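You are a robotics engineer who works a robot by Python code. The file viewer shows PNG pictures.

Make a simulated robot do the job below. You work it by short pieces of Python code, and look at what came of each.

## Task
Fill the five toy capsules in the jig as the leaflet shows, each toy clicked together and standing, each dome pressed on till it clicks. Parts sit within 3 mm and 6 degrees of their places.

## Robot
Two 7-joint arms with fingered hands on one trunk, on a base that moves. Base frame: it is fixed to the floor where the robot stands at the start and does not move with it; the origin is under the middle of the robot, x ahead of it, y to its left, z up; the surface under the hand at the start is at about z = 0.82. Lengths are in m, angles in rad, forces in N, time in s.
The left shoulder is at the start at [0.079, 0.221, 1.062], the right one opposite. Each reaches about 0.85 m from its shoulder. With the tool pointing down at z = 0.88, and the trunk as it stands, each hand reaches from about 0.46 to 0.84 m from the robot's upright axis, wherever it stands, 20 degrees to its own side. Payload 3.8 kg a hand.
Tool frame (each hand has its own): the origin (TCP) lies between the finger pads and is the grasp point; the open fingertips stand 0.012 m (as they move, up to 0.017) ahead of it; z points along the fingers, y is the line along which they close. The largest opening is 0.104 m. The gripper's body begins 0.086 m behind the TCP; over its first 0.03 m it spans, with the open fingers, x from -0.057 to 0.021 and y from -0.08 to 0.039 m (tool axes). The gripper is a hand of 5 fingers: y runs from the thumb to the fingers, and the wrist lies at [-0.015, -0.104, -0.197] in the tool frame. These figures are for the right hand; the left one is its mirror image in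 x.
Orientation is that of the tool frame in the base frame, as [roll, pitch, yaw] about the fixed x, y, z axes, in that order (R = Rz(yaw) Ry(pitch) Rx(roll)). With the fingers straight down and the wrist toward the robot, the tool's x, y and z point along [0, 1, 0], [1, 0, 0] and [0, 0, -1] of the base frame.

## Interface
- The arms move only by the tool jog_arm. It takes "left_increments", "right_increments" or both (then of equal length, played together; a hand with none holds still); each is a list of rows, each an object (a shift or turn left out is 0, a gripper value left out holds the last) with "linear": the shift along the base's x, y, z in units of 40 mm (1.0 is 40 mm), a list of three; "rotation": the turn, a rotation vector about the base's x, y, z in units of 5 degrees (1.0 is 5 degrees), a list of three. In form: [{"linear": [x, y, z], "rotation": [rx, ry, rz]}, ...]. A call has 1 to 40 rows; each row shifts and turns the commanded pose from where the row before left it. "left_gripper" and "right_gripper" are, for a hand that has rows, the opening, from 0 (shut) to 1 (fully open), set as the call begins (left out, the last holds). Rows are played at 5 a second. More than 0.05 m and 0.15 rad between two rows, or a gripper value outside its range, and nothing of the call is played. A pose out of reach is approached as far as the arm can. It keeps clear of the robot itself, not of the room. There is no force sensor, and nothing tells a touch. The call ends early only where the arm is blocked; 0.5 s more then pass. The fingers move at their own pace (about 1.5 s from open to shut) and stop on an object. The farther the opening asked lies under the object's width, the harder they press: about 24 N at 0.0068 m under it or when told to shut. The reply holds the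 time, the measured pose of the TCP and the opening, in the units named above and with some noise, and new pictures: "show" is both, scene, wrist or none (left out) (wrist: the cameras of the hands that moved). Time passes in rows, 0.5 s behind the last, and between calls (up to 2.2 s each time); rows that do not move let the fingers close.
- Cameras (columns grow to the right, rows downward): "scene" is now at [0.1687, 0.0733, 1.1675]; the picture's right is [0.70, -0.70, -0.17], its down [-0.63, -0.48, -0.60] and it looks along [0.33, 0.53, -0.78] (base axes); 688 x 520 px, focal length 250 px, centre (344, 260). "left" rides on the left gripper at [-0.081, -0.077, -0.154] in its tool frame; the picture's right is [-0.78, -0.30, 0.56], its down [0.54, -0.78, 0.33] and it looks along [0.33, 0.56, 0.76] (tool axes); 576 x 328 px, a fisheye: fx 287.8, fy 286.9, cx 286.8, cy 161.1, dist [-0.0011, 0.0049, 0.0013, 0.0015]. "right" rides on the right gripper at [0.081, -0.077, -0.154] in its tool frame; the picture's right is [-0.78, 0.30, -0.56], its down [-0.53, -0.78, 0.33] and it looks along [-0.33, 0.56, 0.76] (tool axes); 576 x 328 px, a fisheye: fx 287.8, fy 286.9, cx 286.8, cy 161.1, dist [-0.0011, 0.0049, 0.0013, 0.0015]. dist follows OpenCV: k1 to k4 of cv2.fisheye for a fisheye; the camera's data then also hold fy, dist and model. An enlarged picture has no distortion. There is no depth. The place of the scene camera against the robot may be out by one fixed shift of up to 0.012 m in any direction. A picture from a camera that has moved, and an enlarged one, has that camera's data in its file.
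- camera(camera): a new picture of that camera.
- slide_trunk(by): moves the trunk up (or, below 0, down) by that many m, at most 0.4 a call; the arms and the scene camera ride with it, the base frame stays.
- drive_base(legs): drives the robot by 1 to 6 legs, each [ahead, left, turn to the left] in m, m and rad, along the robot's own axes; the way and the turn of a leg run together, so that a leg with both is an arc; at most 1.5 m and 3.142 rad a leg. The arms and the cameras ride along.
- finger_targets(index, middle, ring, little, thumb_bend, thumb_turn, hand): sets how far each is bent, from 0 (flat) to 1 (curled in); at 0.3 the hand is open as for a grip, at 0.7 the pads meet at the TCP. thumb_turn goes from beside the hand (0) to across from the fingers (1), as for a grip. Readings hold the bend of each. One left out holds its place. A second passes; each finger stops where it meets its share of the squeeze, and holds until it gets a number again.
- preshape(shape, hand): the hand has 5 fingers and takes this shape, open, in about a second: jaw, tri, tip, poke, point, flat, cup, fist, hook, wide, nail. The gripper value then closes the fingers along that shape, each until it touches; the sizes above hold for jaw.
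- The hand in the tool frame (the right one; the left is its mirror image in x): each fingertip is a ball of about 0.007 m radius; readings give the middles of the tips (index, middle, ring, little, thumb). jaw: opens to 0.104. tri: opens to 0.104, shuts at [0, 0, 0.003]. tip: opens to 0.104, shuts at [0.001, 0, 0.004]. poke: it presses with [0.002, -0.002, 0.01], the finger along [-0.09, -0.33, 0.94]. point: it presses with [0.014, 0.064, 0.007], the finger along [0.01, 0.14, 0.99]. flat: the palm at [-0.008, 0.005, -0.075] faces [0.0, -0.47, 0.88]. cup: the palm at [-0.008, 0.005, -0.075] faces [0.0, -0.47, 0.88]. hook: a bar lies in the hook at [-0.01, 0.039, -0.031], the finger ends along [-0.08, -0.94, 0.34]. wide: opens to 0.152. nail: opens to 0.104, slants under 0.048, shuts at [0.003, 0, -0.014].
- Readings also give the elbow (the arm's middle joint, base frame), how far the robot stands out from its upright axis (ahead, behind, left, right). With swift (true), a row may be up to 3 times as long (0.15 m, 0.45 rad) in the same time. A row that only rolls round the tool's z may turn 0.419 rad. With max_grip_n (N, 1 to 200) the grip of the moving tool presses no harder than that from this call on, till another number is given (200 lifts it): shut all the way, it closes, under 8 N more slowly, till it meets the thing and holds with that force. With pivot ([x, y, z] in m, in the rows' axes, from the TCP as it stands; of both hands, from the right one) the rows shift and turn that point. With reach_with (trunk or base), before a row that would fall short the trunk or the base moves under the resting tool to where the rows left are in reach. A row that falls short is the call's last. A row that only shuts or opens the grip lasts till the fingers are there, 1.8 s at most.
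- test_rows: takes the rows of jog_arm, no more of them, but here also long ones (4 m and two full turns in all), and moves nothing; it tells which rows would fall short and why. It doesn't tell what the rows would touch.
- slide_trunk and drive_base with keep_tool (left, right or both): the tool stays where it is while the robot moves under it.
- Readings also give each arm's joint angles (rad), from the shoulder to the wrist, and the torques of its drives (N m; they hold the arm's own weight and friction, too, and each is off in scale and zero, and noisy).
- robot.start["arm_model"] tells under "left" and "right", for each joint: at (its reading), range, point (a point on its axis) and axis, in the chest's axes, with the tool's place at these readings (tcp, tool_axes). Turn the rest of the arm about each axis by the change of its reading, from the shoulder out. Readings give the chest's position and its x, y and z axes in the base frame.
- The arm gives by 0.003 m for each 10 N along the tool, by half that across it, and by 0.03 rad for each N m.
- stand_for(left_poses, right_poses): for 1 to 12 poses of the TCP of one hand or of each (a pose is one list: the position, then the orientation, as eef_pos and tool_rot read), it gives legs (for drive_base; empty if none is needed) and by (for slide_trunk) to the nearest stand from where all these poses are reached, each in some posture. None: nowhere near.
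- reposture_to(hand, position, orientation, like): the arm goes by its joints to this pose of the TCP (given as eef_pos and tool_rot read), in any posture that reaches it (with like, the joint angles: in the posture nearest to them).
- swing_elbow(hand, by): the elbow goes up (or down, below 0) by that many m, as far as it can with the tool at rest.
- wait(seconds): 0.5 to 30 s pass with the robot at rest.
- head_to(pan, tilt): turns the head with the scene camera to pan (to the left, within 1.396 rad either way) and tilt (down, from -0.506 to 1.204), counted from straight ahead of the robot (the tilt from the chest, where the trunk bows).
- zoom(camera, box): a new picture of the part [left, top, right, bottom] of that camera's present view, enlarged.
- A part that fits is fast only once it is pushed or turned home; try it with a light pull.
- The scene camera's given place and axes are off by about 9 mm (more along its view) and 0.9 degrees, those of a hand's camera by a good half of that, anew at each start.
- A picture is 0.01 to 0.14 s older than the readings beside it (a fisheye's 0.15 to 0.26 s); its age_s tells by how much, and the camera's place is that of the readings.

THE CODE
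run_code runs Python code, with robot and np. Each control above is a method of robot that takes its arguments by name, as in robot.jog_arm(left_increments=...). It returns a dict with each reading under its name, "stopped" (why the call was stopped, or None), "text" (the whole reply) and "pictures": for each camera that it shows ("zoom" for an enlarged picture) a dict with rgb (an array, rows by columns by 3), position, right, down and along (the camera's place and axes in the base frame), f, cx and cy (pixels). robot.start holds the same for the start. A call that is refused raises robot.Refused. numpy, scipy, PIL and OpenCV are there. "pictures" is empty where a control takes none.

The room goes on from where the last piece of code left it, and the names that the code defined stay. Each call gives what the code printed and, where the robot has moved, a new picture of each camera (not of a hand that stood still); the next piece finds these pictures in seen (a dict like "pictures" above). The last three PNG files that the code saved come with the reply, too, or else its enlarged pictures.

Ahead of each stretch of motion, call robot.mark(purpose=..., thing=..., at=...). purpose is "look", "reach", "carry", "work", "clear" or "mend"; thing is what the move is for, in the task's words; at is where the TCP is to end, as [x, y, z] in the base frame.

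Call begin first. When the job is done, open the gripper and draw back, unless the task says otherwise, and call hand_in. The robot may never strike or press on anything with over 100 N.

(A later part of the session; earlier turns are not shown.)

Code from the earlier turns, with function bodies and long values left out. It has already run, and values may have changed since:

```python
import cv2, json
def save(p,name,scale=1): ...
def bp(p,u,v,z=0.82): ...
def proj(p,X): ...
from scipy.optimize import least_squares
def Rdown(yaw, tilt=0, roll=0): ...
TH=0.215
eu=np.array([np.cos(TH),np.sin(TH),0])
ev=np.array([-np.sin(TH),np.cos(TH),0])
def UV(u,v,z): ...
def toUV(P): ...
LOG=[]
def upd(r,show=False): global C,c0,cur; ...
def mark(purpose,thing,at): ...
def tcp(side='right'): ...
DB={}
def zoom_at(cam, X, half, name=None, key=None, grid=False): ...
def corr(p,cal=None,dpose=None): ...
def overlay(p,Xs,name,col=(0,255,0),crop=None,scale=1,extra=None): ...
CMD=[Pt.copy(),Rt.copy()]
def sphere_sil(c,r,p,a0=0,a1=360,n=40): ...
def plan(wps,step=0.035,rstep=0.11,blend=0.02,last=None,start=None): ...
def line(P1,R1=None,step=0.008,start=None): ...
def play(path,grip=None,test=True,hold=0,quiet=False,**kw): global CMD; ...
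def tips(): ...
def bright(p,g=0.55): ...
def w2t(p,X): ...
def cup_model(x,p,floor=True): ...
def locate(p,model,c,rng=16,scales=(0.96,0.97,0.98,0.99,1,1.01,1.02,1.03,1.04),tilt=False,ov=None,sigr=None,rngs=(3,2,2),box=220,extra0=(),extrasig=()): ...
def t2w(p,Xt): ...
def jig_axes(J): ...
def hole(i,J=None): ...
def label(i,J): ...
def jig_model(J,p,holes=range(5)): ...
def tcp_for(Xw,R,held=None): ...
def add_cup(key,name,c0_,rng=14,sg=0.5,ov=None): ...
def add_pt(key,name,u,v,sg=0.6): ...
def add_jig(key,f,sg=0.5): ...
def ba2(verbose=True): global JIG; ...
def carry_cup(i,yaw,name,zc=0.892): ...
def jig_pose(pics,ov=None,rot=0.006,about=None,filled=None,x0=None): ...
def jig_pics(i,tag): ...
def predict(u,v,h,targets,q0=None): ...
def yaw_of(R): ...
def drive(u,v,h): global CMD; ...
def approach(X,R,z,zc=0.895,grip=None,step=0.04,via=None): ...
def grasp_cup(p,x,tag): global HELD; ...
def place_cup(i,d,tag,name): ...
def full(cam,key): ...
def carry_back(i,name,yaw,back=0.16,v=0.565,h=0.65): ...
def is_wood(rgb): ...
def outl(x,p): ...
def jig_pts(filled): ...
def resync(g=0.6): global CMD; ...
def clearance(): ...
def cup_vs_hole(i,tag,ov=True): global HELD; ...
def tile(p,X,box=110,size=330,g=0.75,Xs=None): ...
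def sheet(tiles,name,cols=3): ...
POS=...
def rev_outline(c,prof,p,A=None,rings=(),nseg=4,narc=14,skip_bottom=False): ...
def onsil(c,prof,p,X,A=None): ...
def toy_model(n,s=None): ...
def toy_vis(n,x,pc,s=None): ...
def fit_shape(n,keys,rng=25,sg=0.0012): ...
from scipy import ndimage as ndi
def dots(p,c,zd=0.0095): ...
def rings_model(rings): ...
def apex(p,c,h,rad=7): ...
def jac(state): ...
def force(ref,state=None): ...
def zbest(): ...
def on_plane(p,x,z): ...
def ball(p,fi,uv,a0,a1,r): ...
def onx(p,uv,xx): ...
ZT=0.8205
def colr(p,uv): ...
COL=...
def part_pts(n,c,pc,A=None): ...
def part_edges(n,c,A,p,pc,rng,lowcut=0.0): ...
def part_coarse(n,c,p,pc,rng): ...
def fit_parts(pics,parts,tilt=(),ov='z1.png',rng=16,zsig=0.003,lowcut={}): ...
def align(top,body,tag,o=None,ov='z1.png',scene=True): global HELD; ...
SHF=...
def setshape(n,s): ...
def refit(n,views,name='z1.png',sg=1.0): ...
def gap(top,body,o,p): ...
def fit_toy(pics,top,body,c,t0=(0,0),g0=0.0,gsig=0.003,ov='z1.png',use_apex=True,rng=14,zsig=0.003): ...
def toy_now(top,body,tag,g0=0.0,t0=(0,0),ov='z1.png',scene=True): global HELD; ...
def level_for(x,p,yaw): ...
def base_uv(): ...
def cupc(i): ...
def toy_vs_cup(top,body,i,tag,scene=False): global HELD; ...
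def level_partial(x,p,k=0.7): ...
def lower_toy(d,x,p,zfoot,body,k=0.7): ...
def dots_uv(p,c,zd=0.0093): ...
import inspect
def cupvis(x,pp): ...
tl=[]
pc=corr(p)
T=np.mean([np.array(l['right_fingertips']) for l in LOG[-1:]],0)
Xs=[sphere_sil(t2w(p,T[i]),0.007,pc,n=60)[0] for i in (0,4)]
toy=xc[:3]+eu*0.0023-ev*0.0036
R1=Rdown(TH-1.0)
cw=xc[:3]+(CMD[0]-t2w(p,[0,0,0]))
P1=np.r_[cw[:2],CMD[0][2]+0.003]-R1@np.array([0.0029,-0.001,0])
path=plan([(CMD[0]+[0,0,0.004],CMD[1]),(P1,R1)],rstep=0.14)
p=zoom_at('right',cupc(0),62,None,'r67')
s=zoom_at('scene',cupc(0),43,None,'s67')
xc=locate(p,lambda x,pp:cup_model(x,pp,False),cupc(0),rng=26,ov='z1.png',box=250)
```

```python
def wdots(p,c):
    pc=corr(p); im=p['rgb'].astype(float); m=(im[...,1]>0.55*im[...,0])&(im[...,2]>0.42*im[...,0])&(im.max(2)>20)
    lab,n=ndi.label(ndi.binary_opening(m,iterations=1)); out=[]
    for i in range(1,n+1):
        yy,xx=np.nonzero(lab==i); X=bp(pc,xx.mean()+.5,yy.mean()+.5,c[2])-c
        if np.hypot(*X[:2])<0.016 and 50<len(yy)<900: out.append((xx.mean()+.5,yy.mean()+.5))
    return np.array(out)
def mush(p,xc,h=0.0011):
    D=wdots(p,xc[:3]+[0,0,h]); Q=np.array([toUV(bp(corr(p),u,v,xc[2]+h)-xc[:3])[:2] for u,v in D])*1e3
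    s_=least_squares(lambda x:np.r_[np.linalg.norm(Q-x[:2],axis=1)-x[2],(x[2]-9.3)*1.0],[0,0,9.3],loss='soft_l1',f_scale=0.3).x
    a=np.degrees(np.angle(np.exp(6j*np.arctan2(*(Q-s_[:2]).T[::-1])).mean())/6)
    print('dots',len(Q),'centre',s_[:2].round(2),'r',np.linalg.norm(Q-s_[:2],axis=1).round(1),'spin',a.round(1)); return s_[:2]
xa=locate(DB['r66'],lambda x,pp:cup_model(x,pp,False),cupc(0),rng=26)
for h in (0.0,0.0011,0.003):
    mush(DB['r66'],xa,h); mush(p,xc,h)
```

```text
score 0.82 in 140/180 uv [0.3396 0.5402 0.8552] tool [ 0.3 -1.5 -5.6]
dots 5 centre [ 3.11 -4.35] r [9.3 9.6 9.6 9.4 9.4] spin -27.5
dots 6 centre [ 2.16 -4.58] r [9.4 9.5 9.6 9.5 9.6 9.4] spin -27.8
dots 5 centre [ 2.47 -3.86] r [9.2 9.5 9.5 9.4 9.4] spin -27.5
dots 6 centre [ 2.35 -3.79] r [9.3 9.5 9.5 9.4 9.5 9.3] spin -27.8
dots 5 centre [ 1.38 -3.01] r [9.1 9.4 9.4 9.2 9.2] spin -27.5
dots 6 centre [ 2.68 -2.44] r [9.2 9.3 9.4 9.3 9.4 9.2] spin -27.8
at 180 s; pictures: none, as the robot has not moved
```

```python
Pa=CMD[0].copy(); Ra=CMD[1]
path=[(Pa+Ra@np.array(d)*1e-3,Ra) for d in ([0,-1.3,1.2],[0,-2.6,2.1],[0,-3.6,2.1],[0,-4.6,2.1],[0,-5.5,2.1])]
ref=cur
r=play(path,hold=2); force(ref)
p=zoom_at('right',cupc(0),62,None,'r68'); s=zoom_at('scene',cupc(0),43,None,'s68')
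xc=locate(p,lambda x,pp:cup_model(x,pp,False),cupc(0),rng=26,ov='z1.png',box=250)
mush(p,xc); save(bright(s,0.8),'z2.png'); tips()
```

```text
t 181.2 cmd [0.3352 0.5421 0.8502] rd-cmd [ 1.1  0.9 -0.2] cam-cmd [-0.7  0.8 -2. ] rot [ -1.   0. -11.] [ -1.  -1. -11.] w 0.0282
dtau [ 0.56  1.07 -0.15  0.26  0.04  0.06 -0.02] force on hand N [ 0.2  0.  -0. ]
score 0.77 in 134/180 uv [0.3383 0.541  0.8543] tool [ 2.3  3.7 -6.1]
dots 6 centre [ 1.68 -2.17] r [9.3 9.5 9.4 9.5 9.4 9.3] spin -27.6
tips [[2.9, 20.5, -13.0], [-9.9, -4.2, -46.8], [2.3, -22.4, -15.0]] bend [0.71, 0.93, 0.95, 0.96, 0.5, 1.0]
at 181 s; pictures: scene, right, z1.png, z2.png
```

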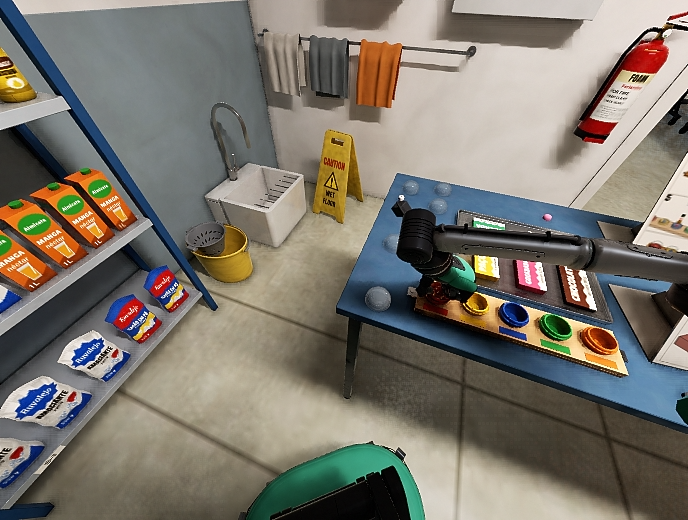

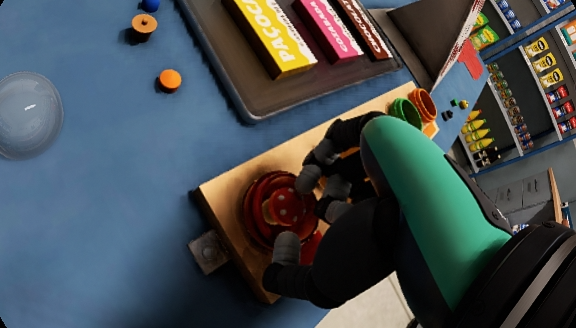

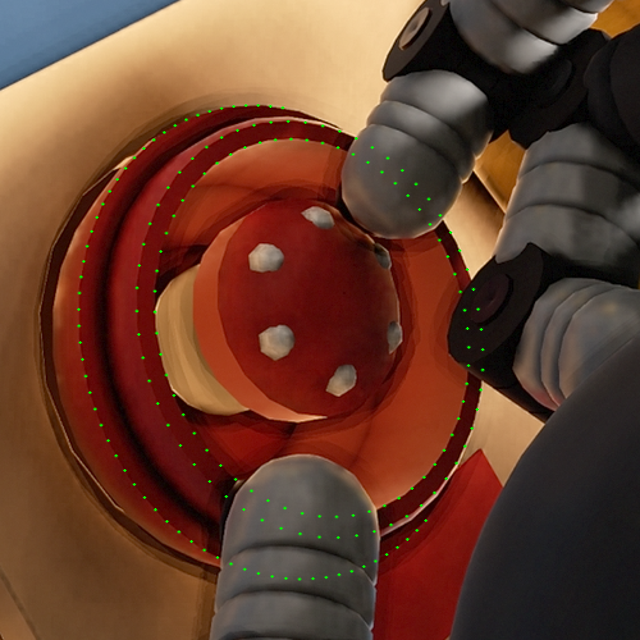

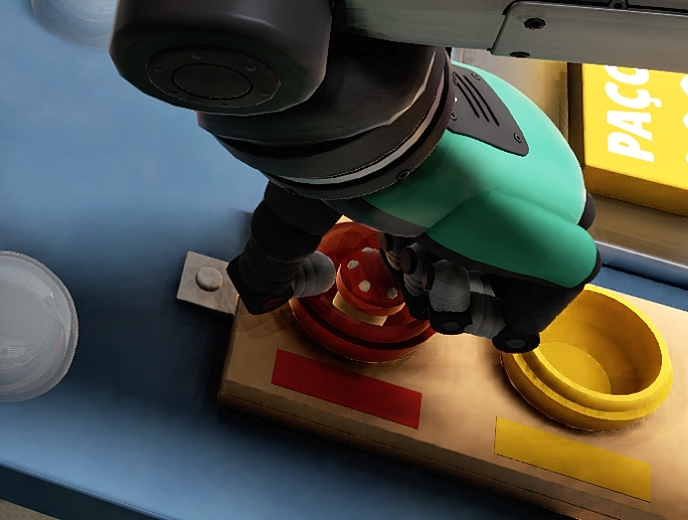

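```python
Pa=CMD[0].copy(); d=-eu*0.0016+ev*0.0019
r=play([(Pa+d*k,Ra) for k in (0.35,0.7,1.0)],hold=2)
p=zoom_at('right',cupc(0),62,None,'r69'); s=zoom_at('scene',cupc(0),43,None,'s69')
xc=locate(p,lambda x,pp:cup_model(x,pp,False),cupc(0),rng=26,ov='z1.png',box=250)
mush(p,xc); save(bright(s,0.8),'z2.png')
```

```text
t 182.3 cmd [0.3336 0.544  0.8502] rd-cmd [ 0.3  1.6 -1.3] cam-cmd [-1.1  0.8 -1.1] rot [ -1.   0. -11.] [ -2.  -1. -10.] w 0.0282
score 0.83 in 144/180 uv [0.3391 0.5407 0.8549] tool [ 3.4  7.  -5.8]
dots 6 centre [-0.05  0.32] r [9.3 9.5 9.4 9.5 9.4 9.3] spin -28.0
at 182 s; pictures: scene, right, z1.png, z2.png
```

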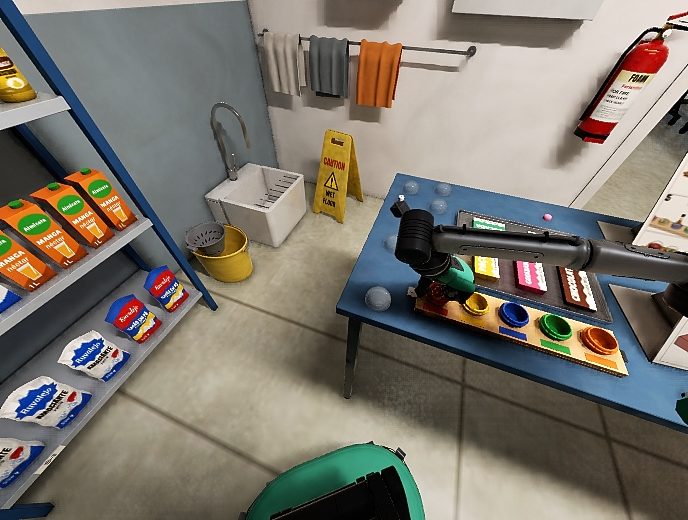

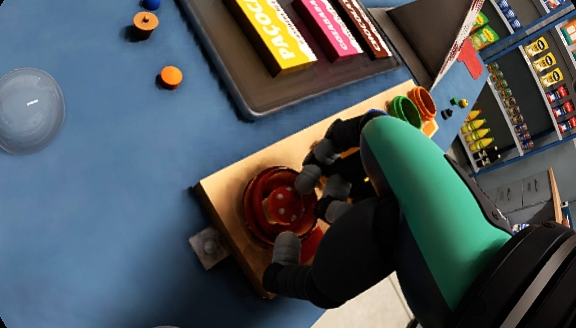

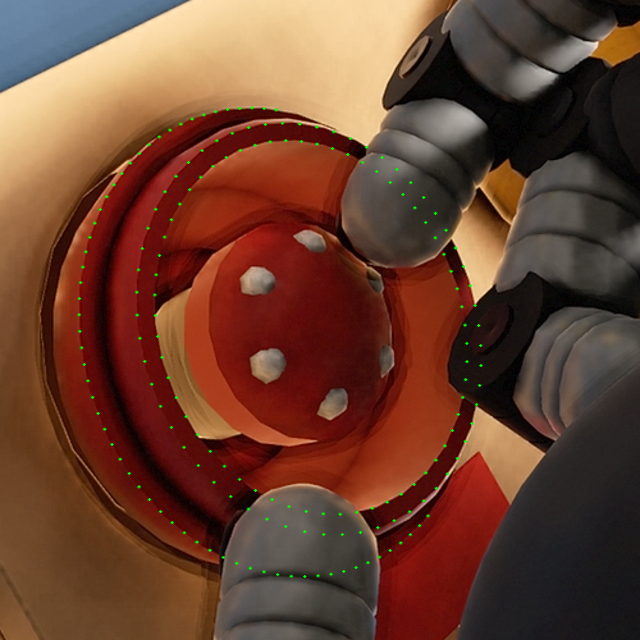

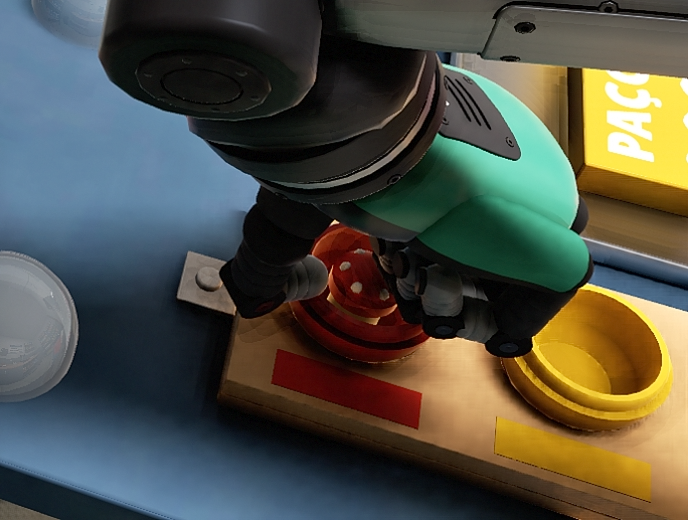

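```python
Rn=Rdown(TH+0.4)
predict(-0.02,0.57,TH+0.66,[(UV(0.5475,0.543,0.813),Rn),(UV(0.687,0.692,0.83),Rdown(TH-0.6))])
P1=UV(0.392,0.541,0.875)
mark('clear','mushroom',P1)
path=[(CMD[0]+Ra@np.array([0,0.001,-0.004]),Ra)]
path+=plan([(CMD[0]+[0,0,0.022],Ra),(P1,Rn)],rstep=0.14,start=path[-1])
r=play(path,hold=0)
s=zoom_at('scene',cupc(0),43,None,'s70'); save(bright(s,0.8),'z2.png')
mark('reach','blue nose',UV(0.5475,0.543,0.813))
drive(-0.02,0.57,0.66)
```

```text
[0.548 0.543 0.813] q [ 1.07  1.5  -1.53  2.08  0.53 -0.82  1.33] e 0.0001 elbow [0.356 0.215 1.163] leaflet dist 0.153
[0.687 0.692 0.83 ] q [ 1.28  0.55 -1.37  1.    0.66 -1.49  1.78] e 0.0001 elbow [0.42  0.467 1.096] leaflet dist 0.153
t 185.6 cmd [0.392 0.541 0.875] rd-cmd [0.3 1.5 0.9] cam-cmd [0.4 0.5 1.1] rot [  0.   5. -10.] [  1.   5. -10.] w 0.0282
base uv [-0.0212  0.5658] head 0.663 tcp [0.5331 0.5429 0.8758]
t 187.7 z 0.8758 chest [-0.1433, 0.5481, 1.1958] elbow [0.3384 0.1958 1.1867]
at 188 s; pictures: scene, right, left, z2.png
```

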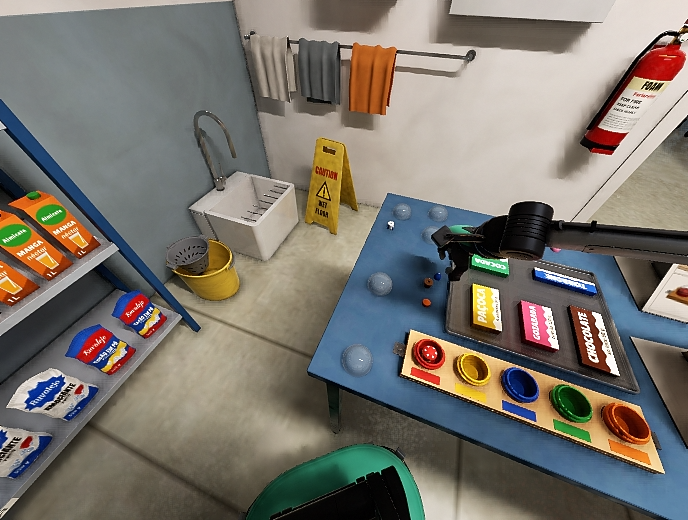

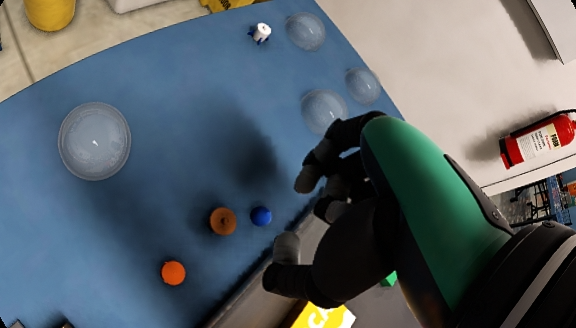

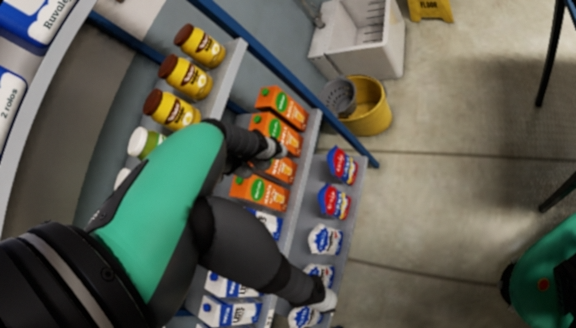

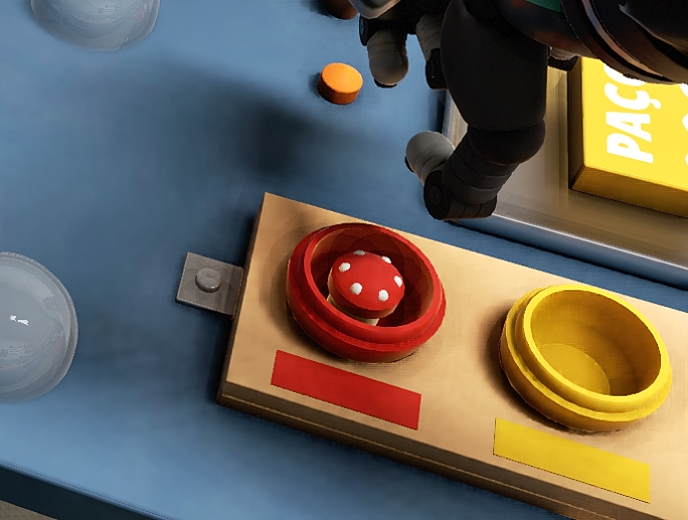

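```python
resync(1.0)
Xn=np.r_[POS['nose'][:2],ZT]
p=zoom_at('right',Xn+[0,0,0.005],40,None,'r71'); s=zoom_at('scene',Xn,43,None,'s71')
o=fit_parts([p,s],{'nose':Xn,'cake':np.r_[POS['cake'][:2],ZT]},zsig=0.0007,rng=30)
save(bright(p,0.6),'z2.png')
q=zoom_at('right',POS['rocket']+[0,0,0.008],28,None,'r71_rocket'); save(bright(q,0.8),'z3.png')
print(toUV(CMD[0]))
```

```text
nose pts [64, 81] uv [0.5481 0.5413 0.8213] tool [-4.  12.7 55. ]
cake pts [55, 78] uv [0.5143 0.5608 0.8221] tool [ 26.9 -11.1  54.1]
  med px 0.38
[0.5339 0.5415 0.876 ]
at 188 s; pictures: z1.png, z2.png, z3.png
```

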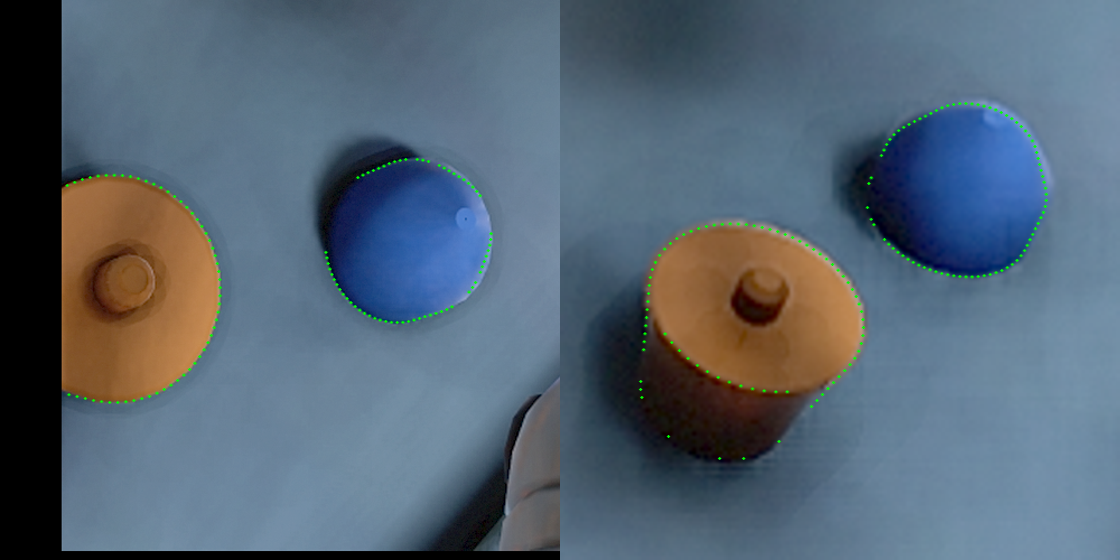

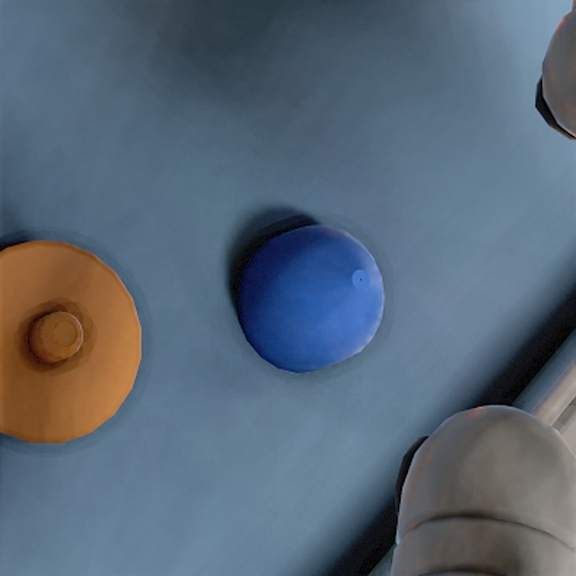

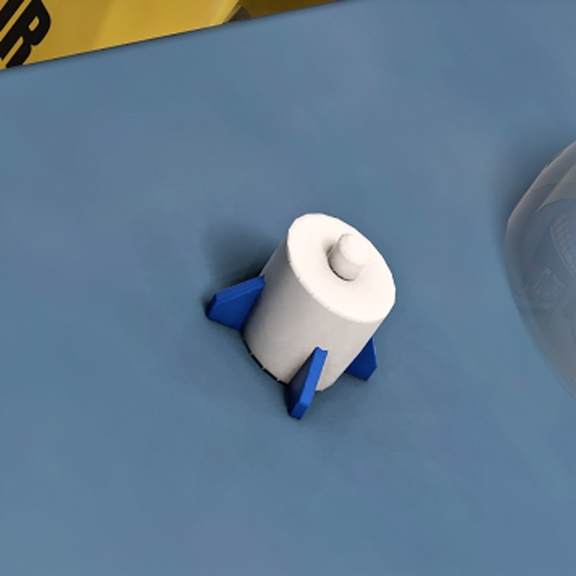

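```python
def go_rel(p,X,Xt,R=None):
    """commanded TCP that brings the point X (seen in hand picture p) to tool point Xt"""
    R=CMD[1] if R is None else R
    return CMD[0]+CMD[1]@w2t(p,X)-R@np.array(Xt)
G=np.array([0.0027,-0.0006,0.0])
X=on_plane(p,o['nose'],ZT+0.0005)
P1=go_rel(p,X,G+[0,0,0.001])
r=play(plan([(np.r_[P1[:2],P1[2]+0.022],Rn),(P1,Rn)],step=0.02),hold=2)
p=zoom_at('right',X+[0,0,0.005],52,None,'r72'); s=zoom_at('scene',X,43,None,'s72')
o=fit_parts([p],{'nose':np.r_[X[:2],ZT]},zsig=0.002,rng=24,ov='z1.png')
save(bright(p,0.6),'z2.png'); save(bright(s,0.7),'z3.png'); tips(); print(zbest())
```

```text
t 189.1 cmd [0.5489 0.5405 0.8217] rd-cmd [-1.2 -0.2 -0.5] cam-cmd [-1.9 -1.1 -0.6] rot [  0.   3. -10.] [  1.   1. -10.] w 0.0282
nose pts [52] uv [0.5475 0.5426 0.8209] tool [2.8 1.6 0.2]
  med px 0.29
tips [[2.9, 20.5, -13.0], [-9.9, -4.2, -46.8], [2.3, -22.4, -15.0]] bend [0.71, 0.93, 0.95, 0.96, 0.5, 1.0]
0.821160461210085
at 189 s; pictures: scene, right, z1.png, z2.png, z3.png
```

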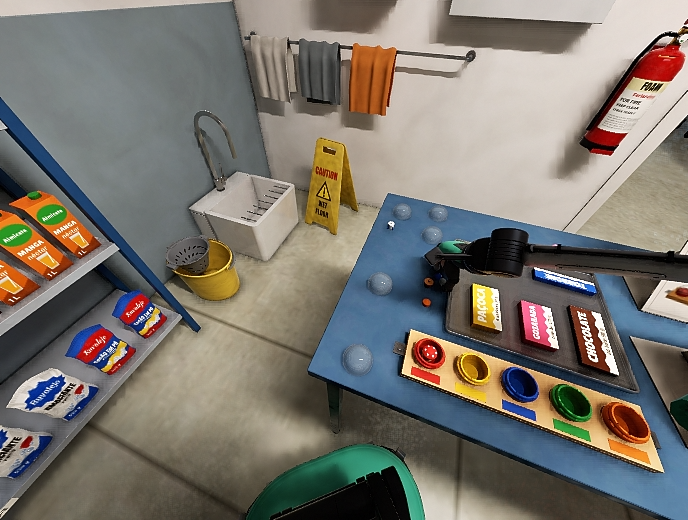

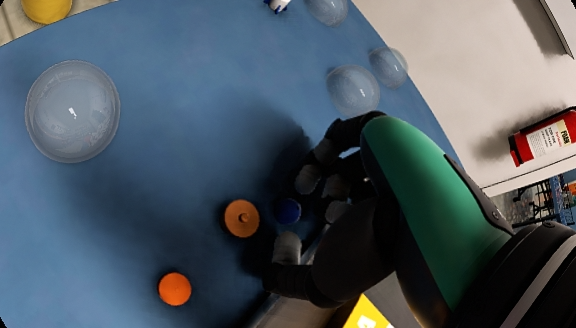

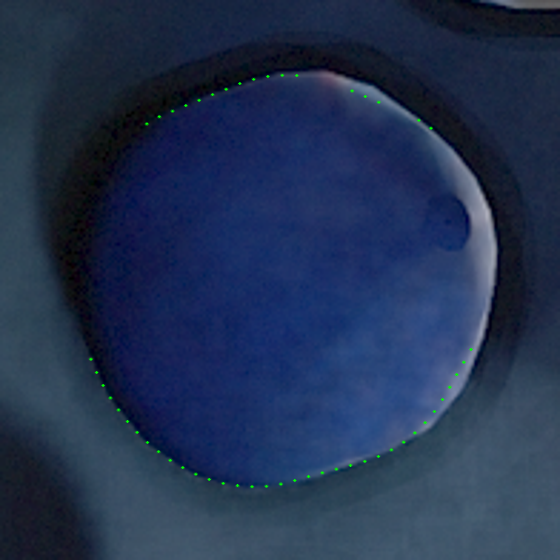

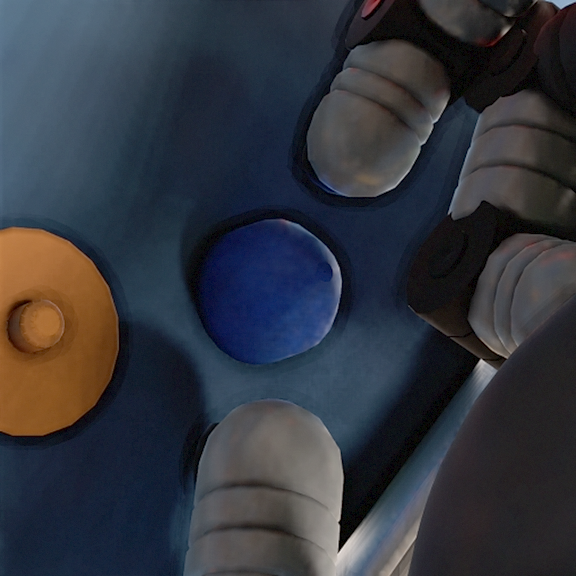

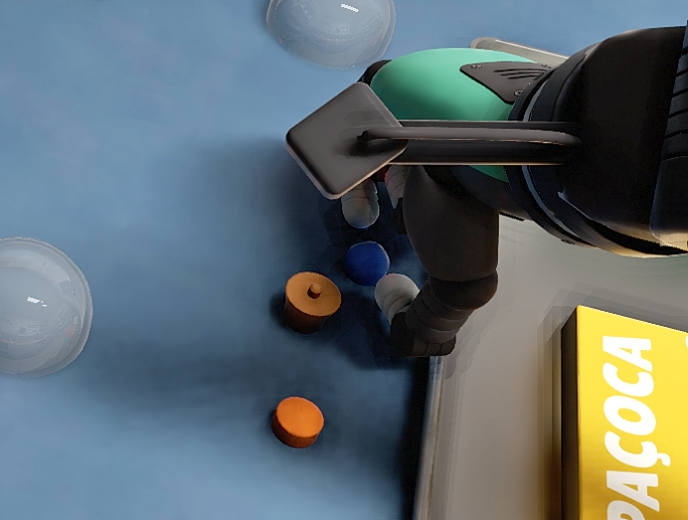

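```python
P1=go_rel(p,o['nose'][:3],G+[0,0,-0.0097]); print(toUV(P1))
ref=cur
r=play([(np.r_[P1[:2],P1[2]+0.005],Rn),(np.r_[P1[:2],P1[2]+0.0015],Rn),(P1,Rn)],hold=0); force(ref); tips()
r=play([],grip=0.0,hold=4,max_grip_n=5); tips()
p=zoom_at('right',X+[0,0,0.005],52,None,'r73')
o=fit_parts([p],{'nose':np.r_[X[:2],ZT]},zsig=0.002,rng=24,ov='z1.png')
save(bright(p,0.6),'z2.png')
```

```text
[0.5509 0.5414 0.8119]
t 190.1 cmd [0.5509 0.5414 0.8119] rd-cmd [-0.5  0.9  3.4] cam-cmd [-1.3 -0.2  0.6] rot [  3.  -1. -10.] [ 1. -1. -9.] w 0.0284
dtau [-1.27 -0.81 -1.59 -0.37  0.35 -0.05 -0.03] force on hand N [-0.2 -0.6  4.8]
tips [[1.8, 20.8, -13.8], [-9.9, -4.2, -46.8], [2.3, -22.4, -15.0]] bend [0.71, 0.93, 0.95, 0.96, 0.5, 1.0]
t 191.4 cmd [0.5509 0.5414 0.8119] rd-cmd [-0.3  1.   3.5] cam-cmd [-1.3 -0.1  0.8] rot [  3.  -1. -10.] [ 1. -1. -9.] w 0.0131
tips [[2.8, 12.9, -14.0], [-8.8, -4.6, -47.5], [3.4, -15.3, -14.8]] bend [0.74, 0.94, 0.96, 0.97, 0.5, 1.0]
nose pts [31] uv [0.5474 0.5421 0.8189] tool [ 1.6 -1.7 -6.3]
  med px 0.47
at 191 s; pictures: scene, right, z1.png, z2.png
```

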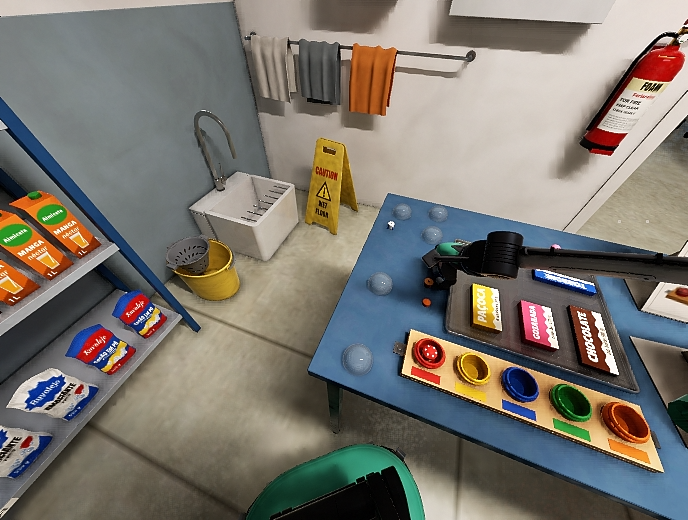

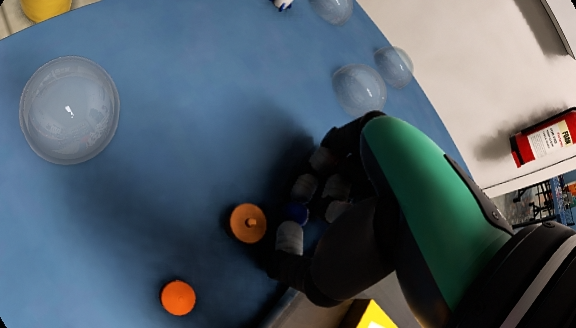

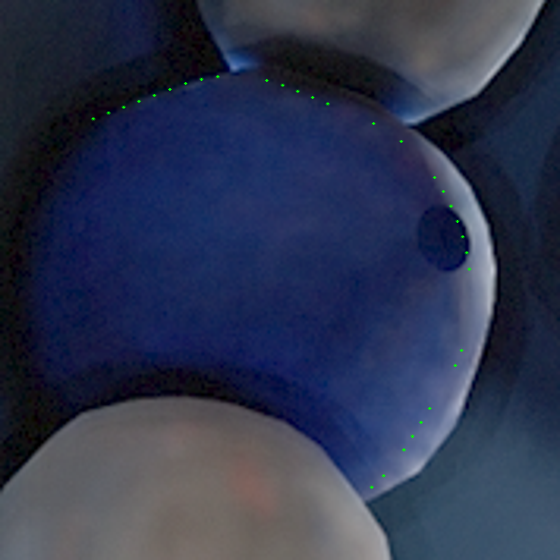

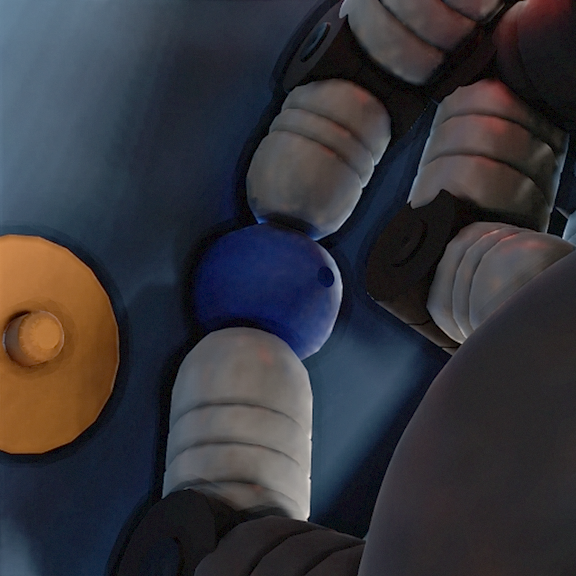

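```python
Xr=np.r_[POS['rocket'][:2],ZT]
mark('carry','blue nose',Xr+[0,0,0.007])
r=play(line(CMD[0]+[0,0,0.024],step=0.008),hold=1); tips()
COL['nose']=lambda c:((c[:,2]>1.8*c[:,1])&(c[:,2]>2.3*c[:,0]))|((c[:,2]>1.12*c[:,1])&(c[:,0]>0.9*c[:,1])&(c[:,2]>1.1*c[:,0]))
HELD=np.array([0.0025,-0.001,-0.0073])
p=zoom_at('right',tcp()[0]+[0,0,0.01],52,None,'r74'); s=zoom_at('scene',tcp()[0],43,None,'s74')
o=fit_parts([p],{'nose':t2w(p,HELD)},tilt=('nose',),zsig=0.002,rng=24,ov='z1.png')
save(bright(p,0.6),'z2.png'); save(bright(s,0.7),'z3.png')
```

```text
t 192.4 cmd [0.5509 0.5414 0.8359] rd-cmd [-1.1 -0.7  1.8] cam-cmd [-1.8 -0.8 -0.2] rot [ -1.   1. -11.] [ -1.   0. -10.] w 0.0115
tips [[2.8, 12.9, -14.0], [-8.7, -4.1, -57.4], [1.2, -13.7, -15.1]] bend [0.74, 1.0, 1.0, 1.0, 0.5, 1.0]
nose pts [46] uv [0.5467 0.5417 0.844 ] tool [ 1.9 -1.9 -8.3] tilt [-0.2  0.4]
  med px 0.31
at 192 s; pictures: scene, right, z1.png, z2.png, z3.png
```

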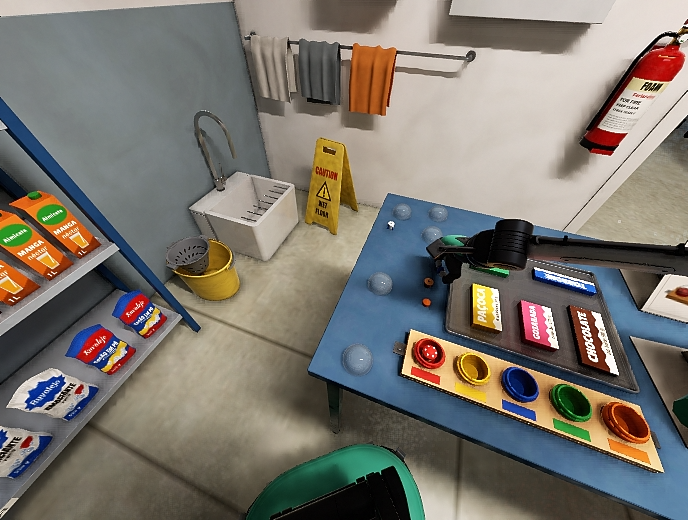

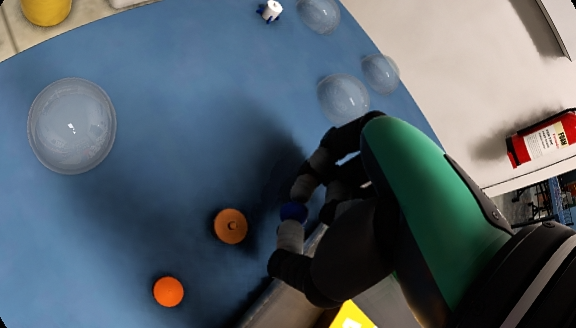

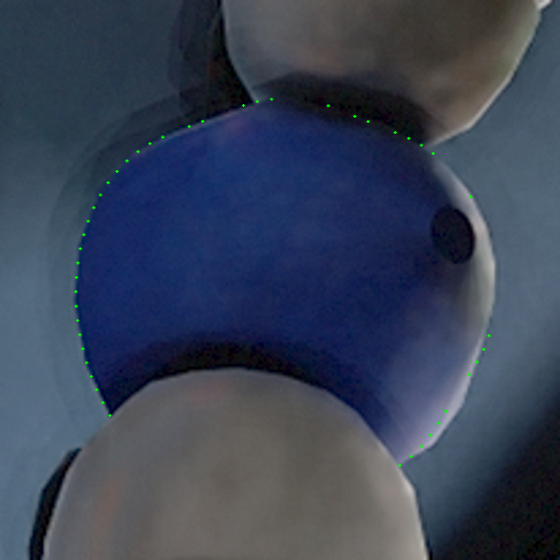

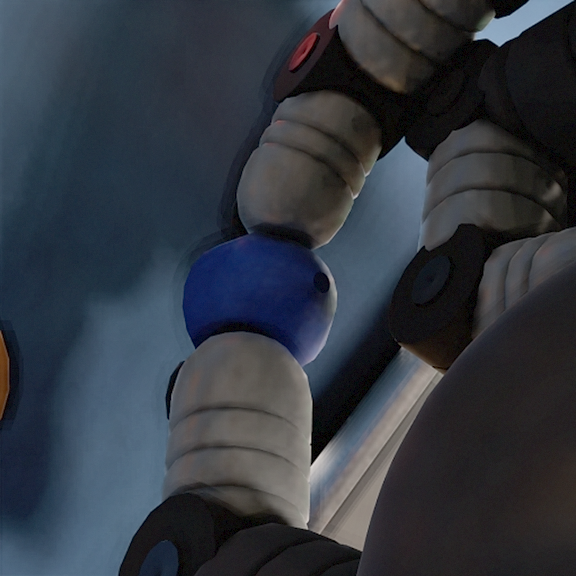

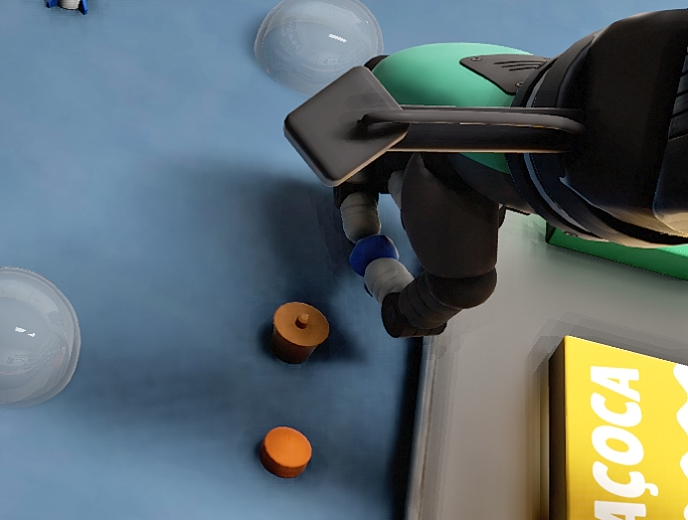

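```python
HELD=w2t(p,o['nose'][:3])
Rr=Rdown(TH-0.6)
P1=tcp_for(Xr+[0,0,0.029],Rr)
dd=P1-CMD[0]; dd[2]=0; dd/=np.linalg.norm(dd)
r=play(plan([(np.r_[CMD[0][:2],0.858]+dd*0.03,CMD[1]),(np.r_[P1[:2],0.858]-dd*0.025,Rr),(P1,Rr)],step=0.03,rstep=0.13),hold=2); tips()
o,d=align('nose','rocket','75')
save(bright(DB['r75'],0.7),'z2.png'); save(bright(DB['s75'],0.8),'z3.png')
```

```text
t 195.4 cmd [0.6877 0.6888 0.8412] rd-cmd [-0.5 -0.   1.7] cam-cmd [-0.7 -0.5  2.2] rot [  1.   3. -10.] [-0.  3. -9.] w 0.0115
tips [[3.3, 12.1, -14.1], [-9.1, -3.7, -56.7], [1.2, -13.7, -15.1]] bend [0.74, 1.0, 1.0, 1.0, 0.5, 1.0]
nose pts [48, 52] uv [0.6867 0.6893 0.8484] tool [ 0.6 -0.8 -5. ] tilt [4.7 2.9]
rocket pts [42, 33] uv [0.6858 0.6894 0.8197] tool [ 0.3 -1.6 23.7]
  med px 0.35
nose - rocket [ 0.95 -0.16 28.68]
at 195 s; pictures: scene, right, z1.png, z2.png, z3.png
```

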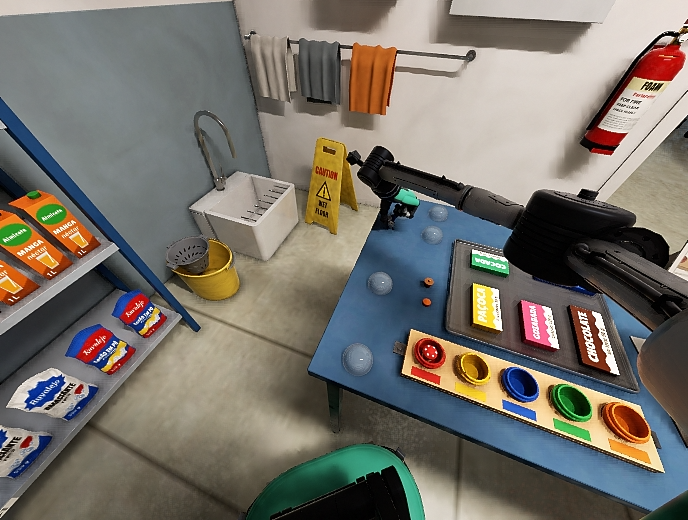

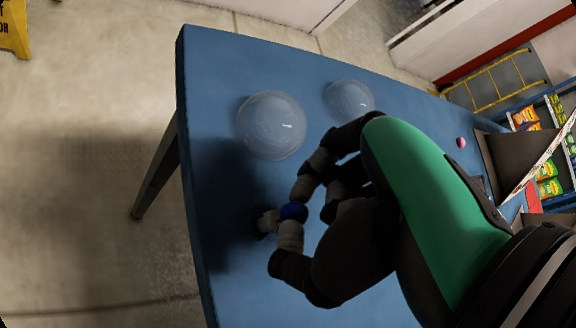

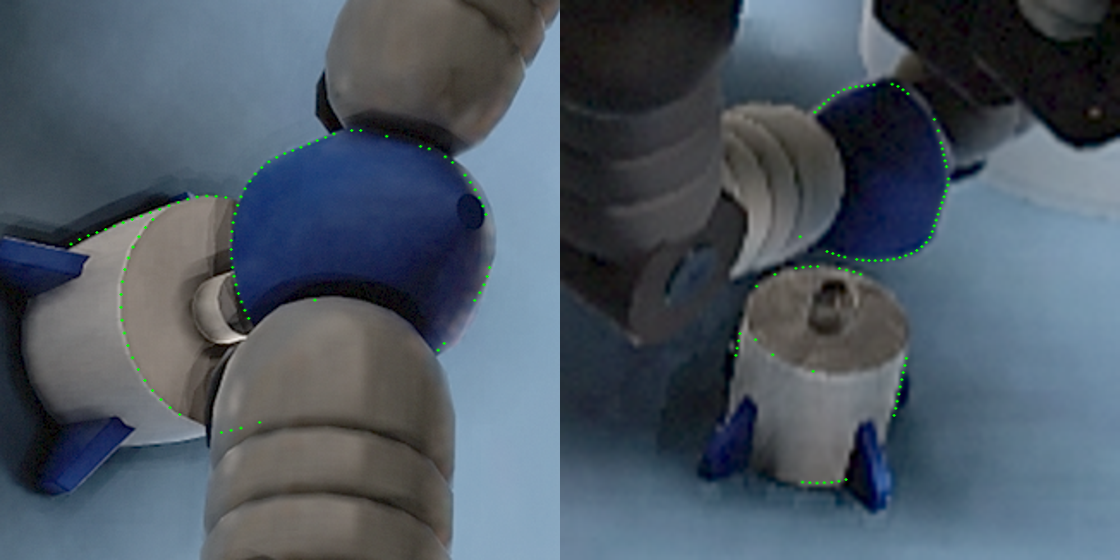

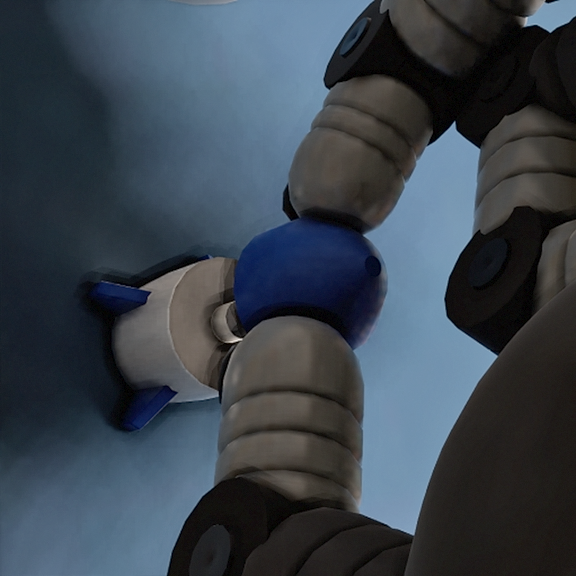

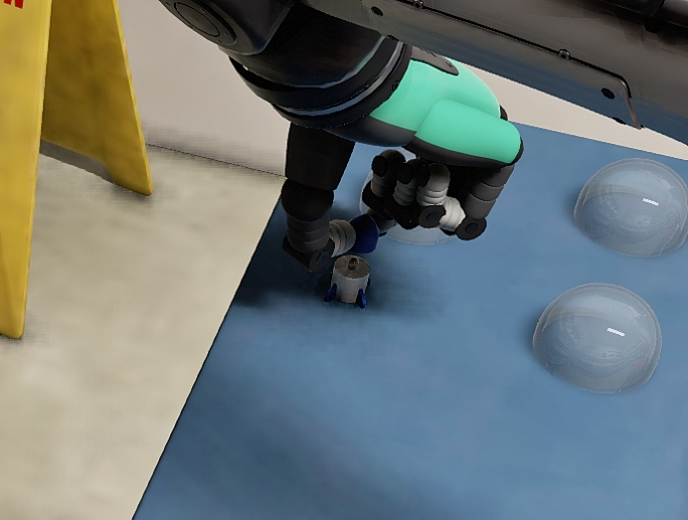

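```python
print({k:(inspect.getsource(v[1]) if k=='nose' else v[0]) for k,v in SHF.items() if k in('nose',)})
Xn=np.r_[X[:2],ZT+0.0005]
cs=refit('nose',[('r71',Xn),('r72',Xn),('s71',Xn),('s72',Xn),('r26_nose',Xn),('r13_nose',Xn)],name='z1.png')
for k,c in zip(['r71','r72'],cs):
    a=apex(DB[k],c,0.0148,9); pcx=corr(DB[k]); zz=np.linspace(0.010,0.02,101); e=[np.linalg.norm(proj(pcx,c+[0,0,z])[0]-a[:2]) for z in zz]; print(k,np.round(a,1),zz[np.argmin(e)],min(e))
cs2=refit('rocket',[('r71_rocket',Xr),('r75',Xr),('s75',Xr),('r26_rocket',Xr),('r13_rocket',Xr)],name='z2.png')
```

```text
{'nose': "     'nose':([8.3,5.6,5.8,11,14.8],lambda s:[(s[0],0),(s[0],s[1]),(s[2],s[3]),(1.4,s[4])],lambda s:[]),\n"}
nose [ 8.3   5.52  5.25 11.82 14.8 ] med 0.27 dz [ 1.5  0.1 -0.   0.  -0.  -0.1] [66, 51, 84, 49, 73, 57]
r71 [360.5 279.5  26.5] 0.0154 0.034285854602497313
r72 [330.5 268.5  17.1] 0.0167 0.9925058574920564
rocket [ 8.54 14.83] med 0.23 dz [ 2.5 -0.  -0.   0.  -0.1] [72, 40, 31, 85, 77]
at 195 s; pictures: z1.png, z2.png
```

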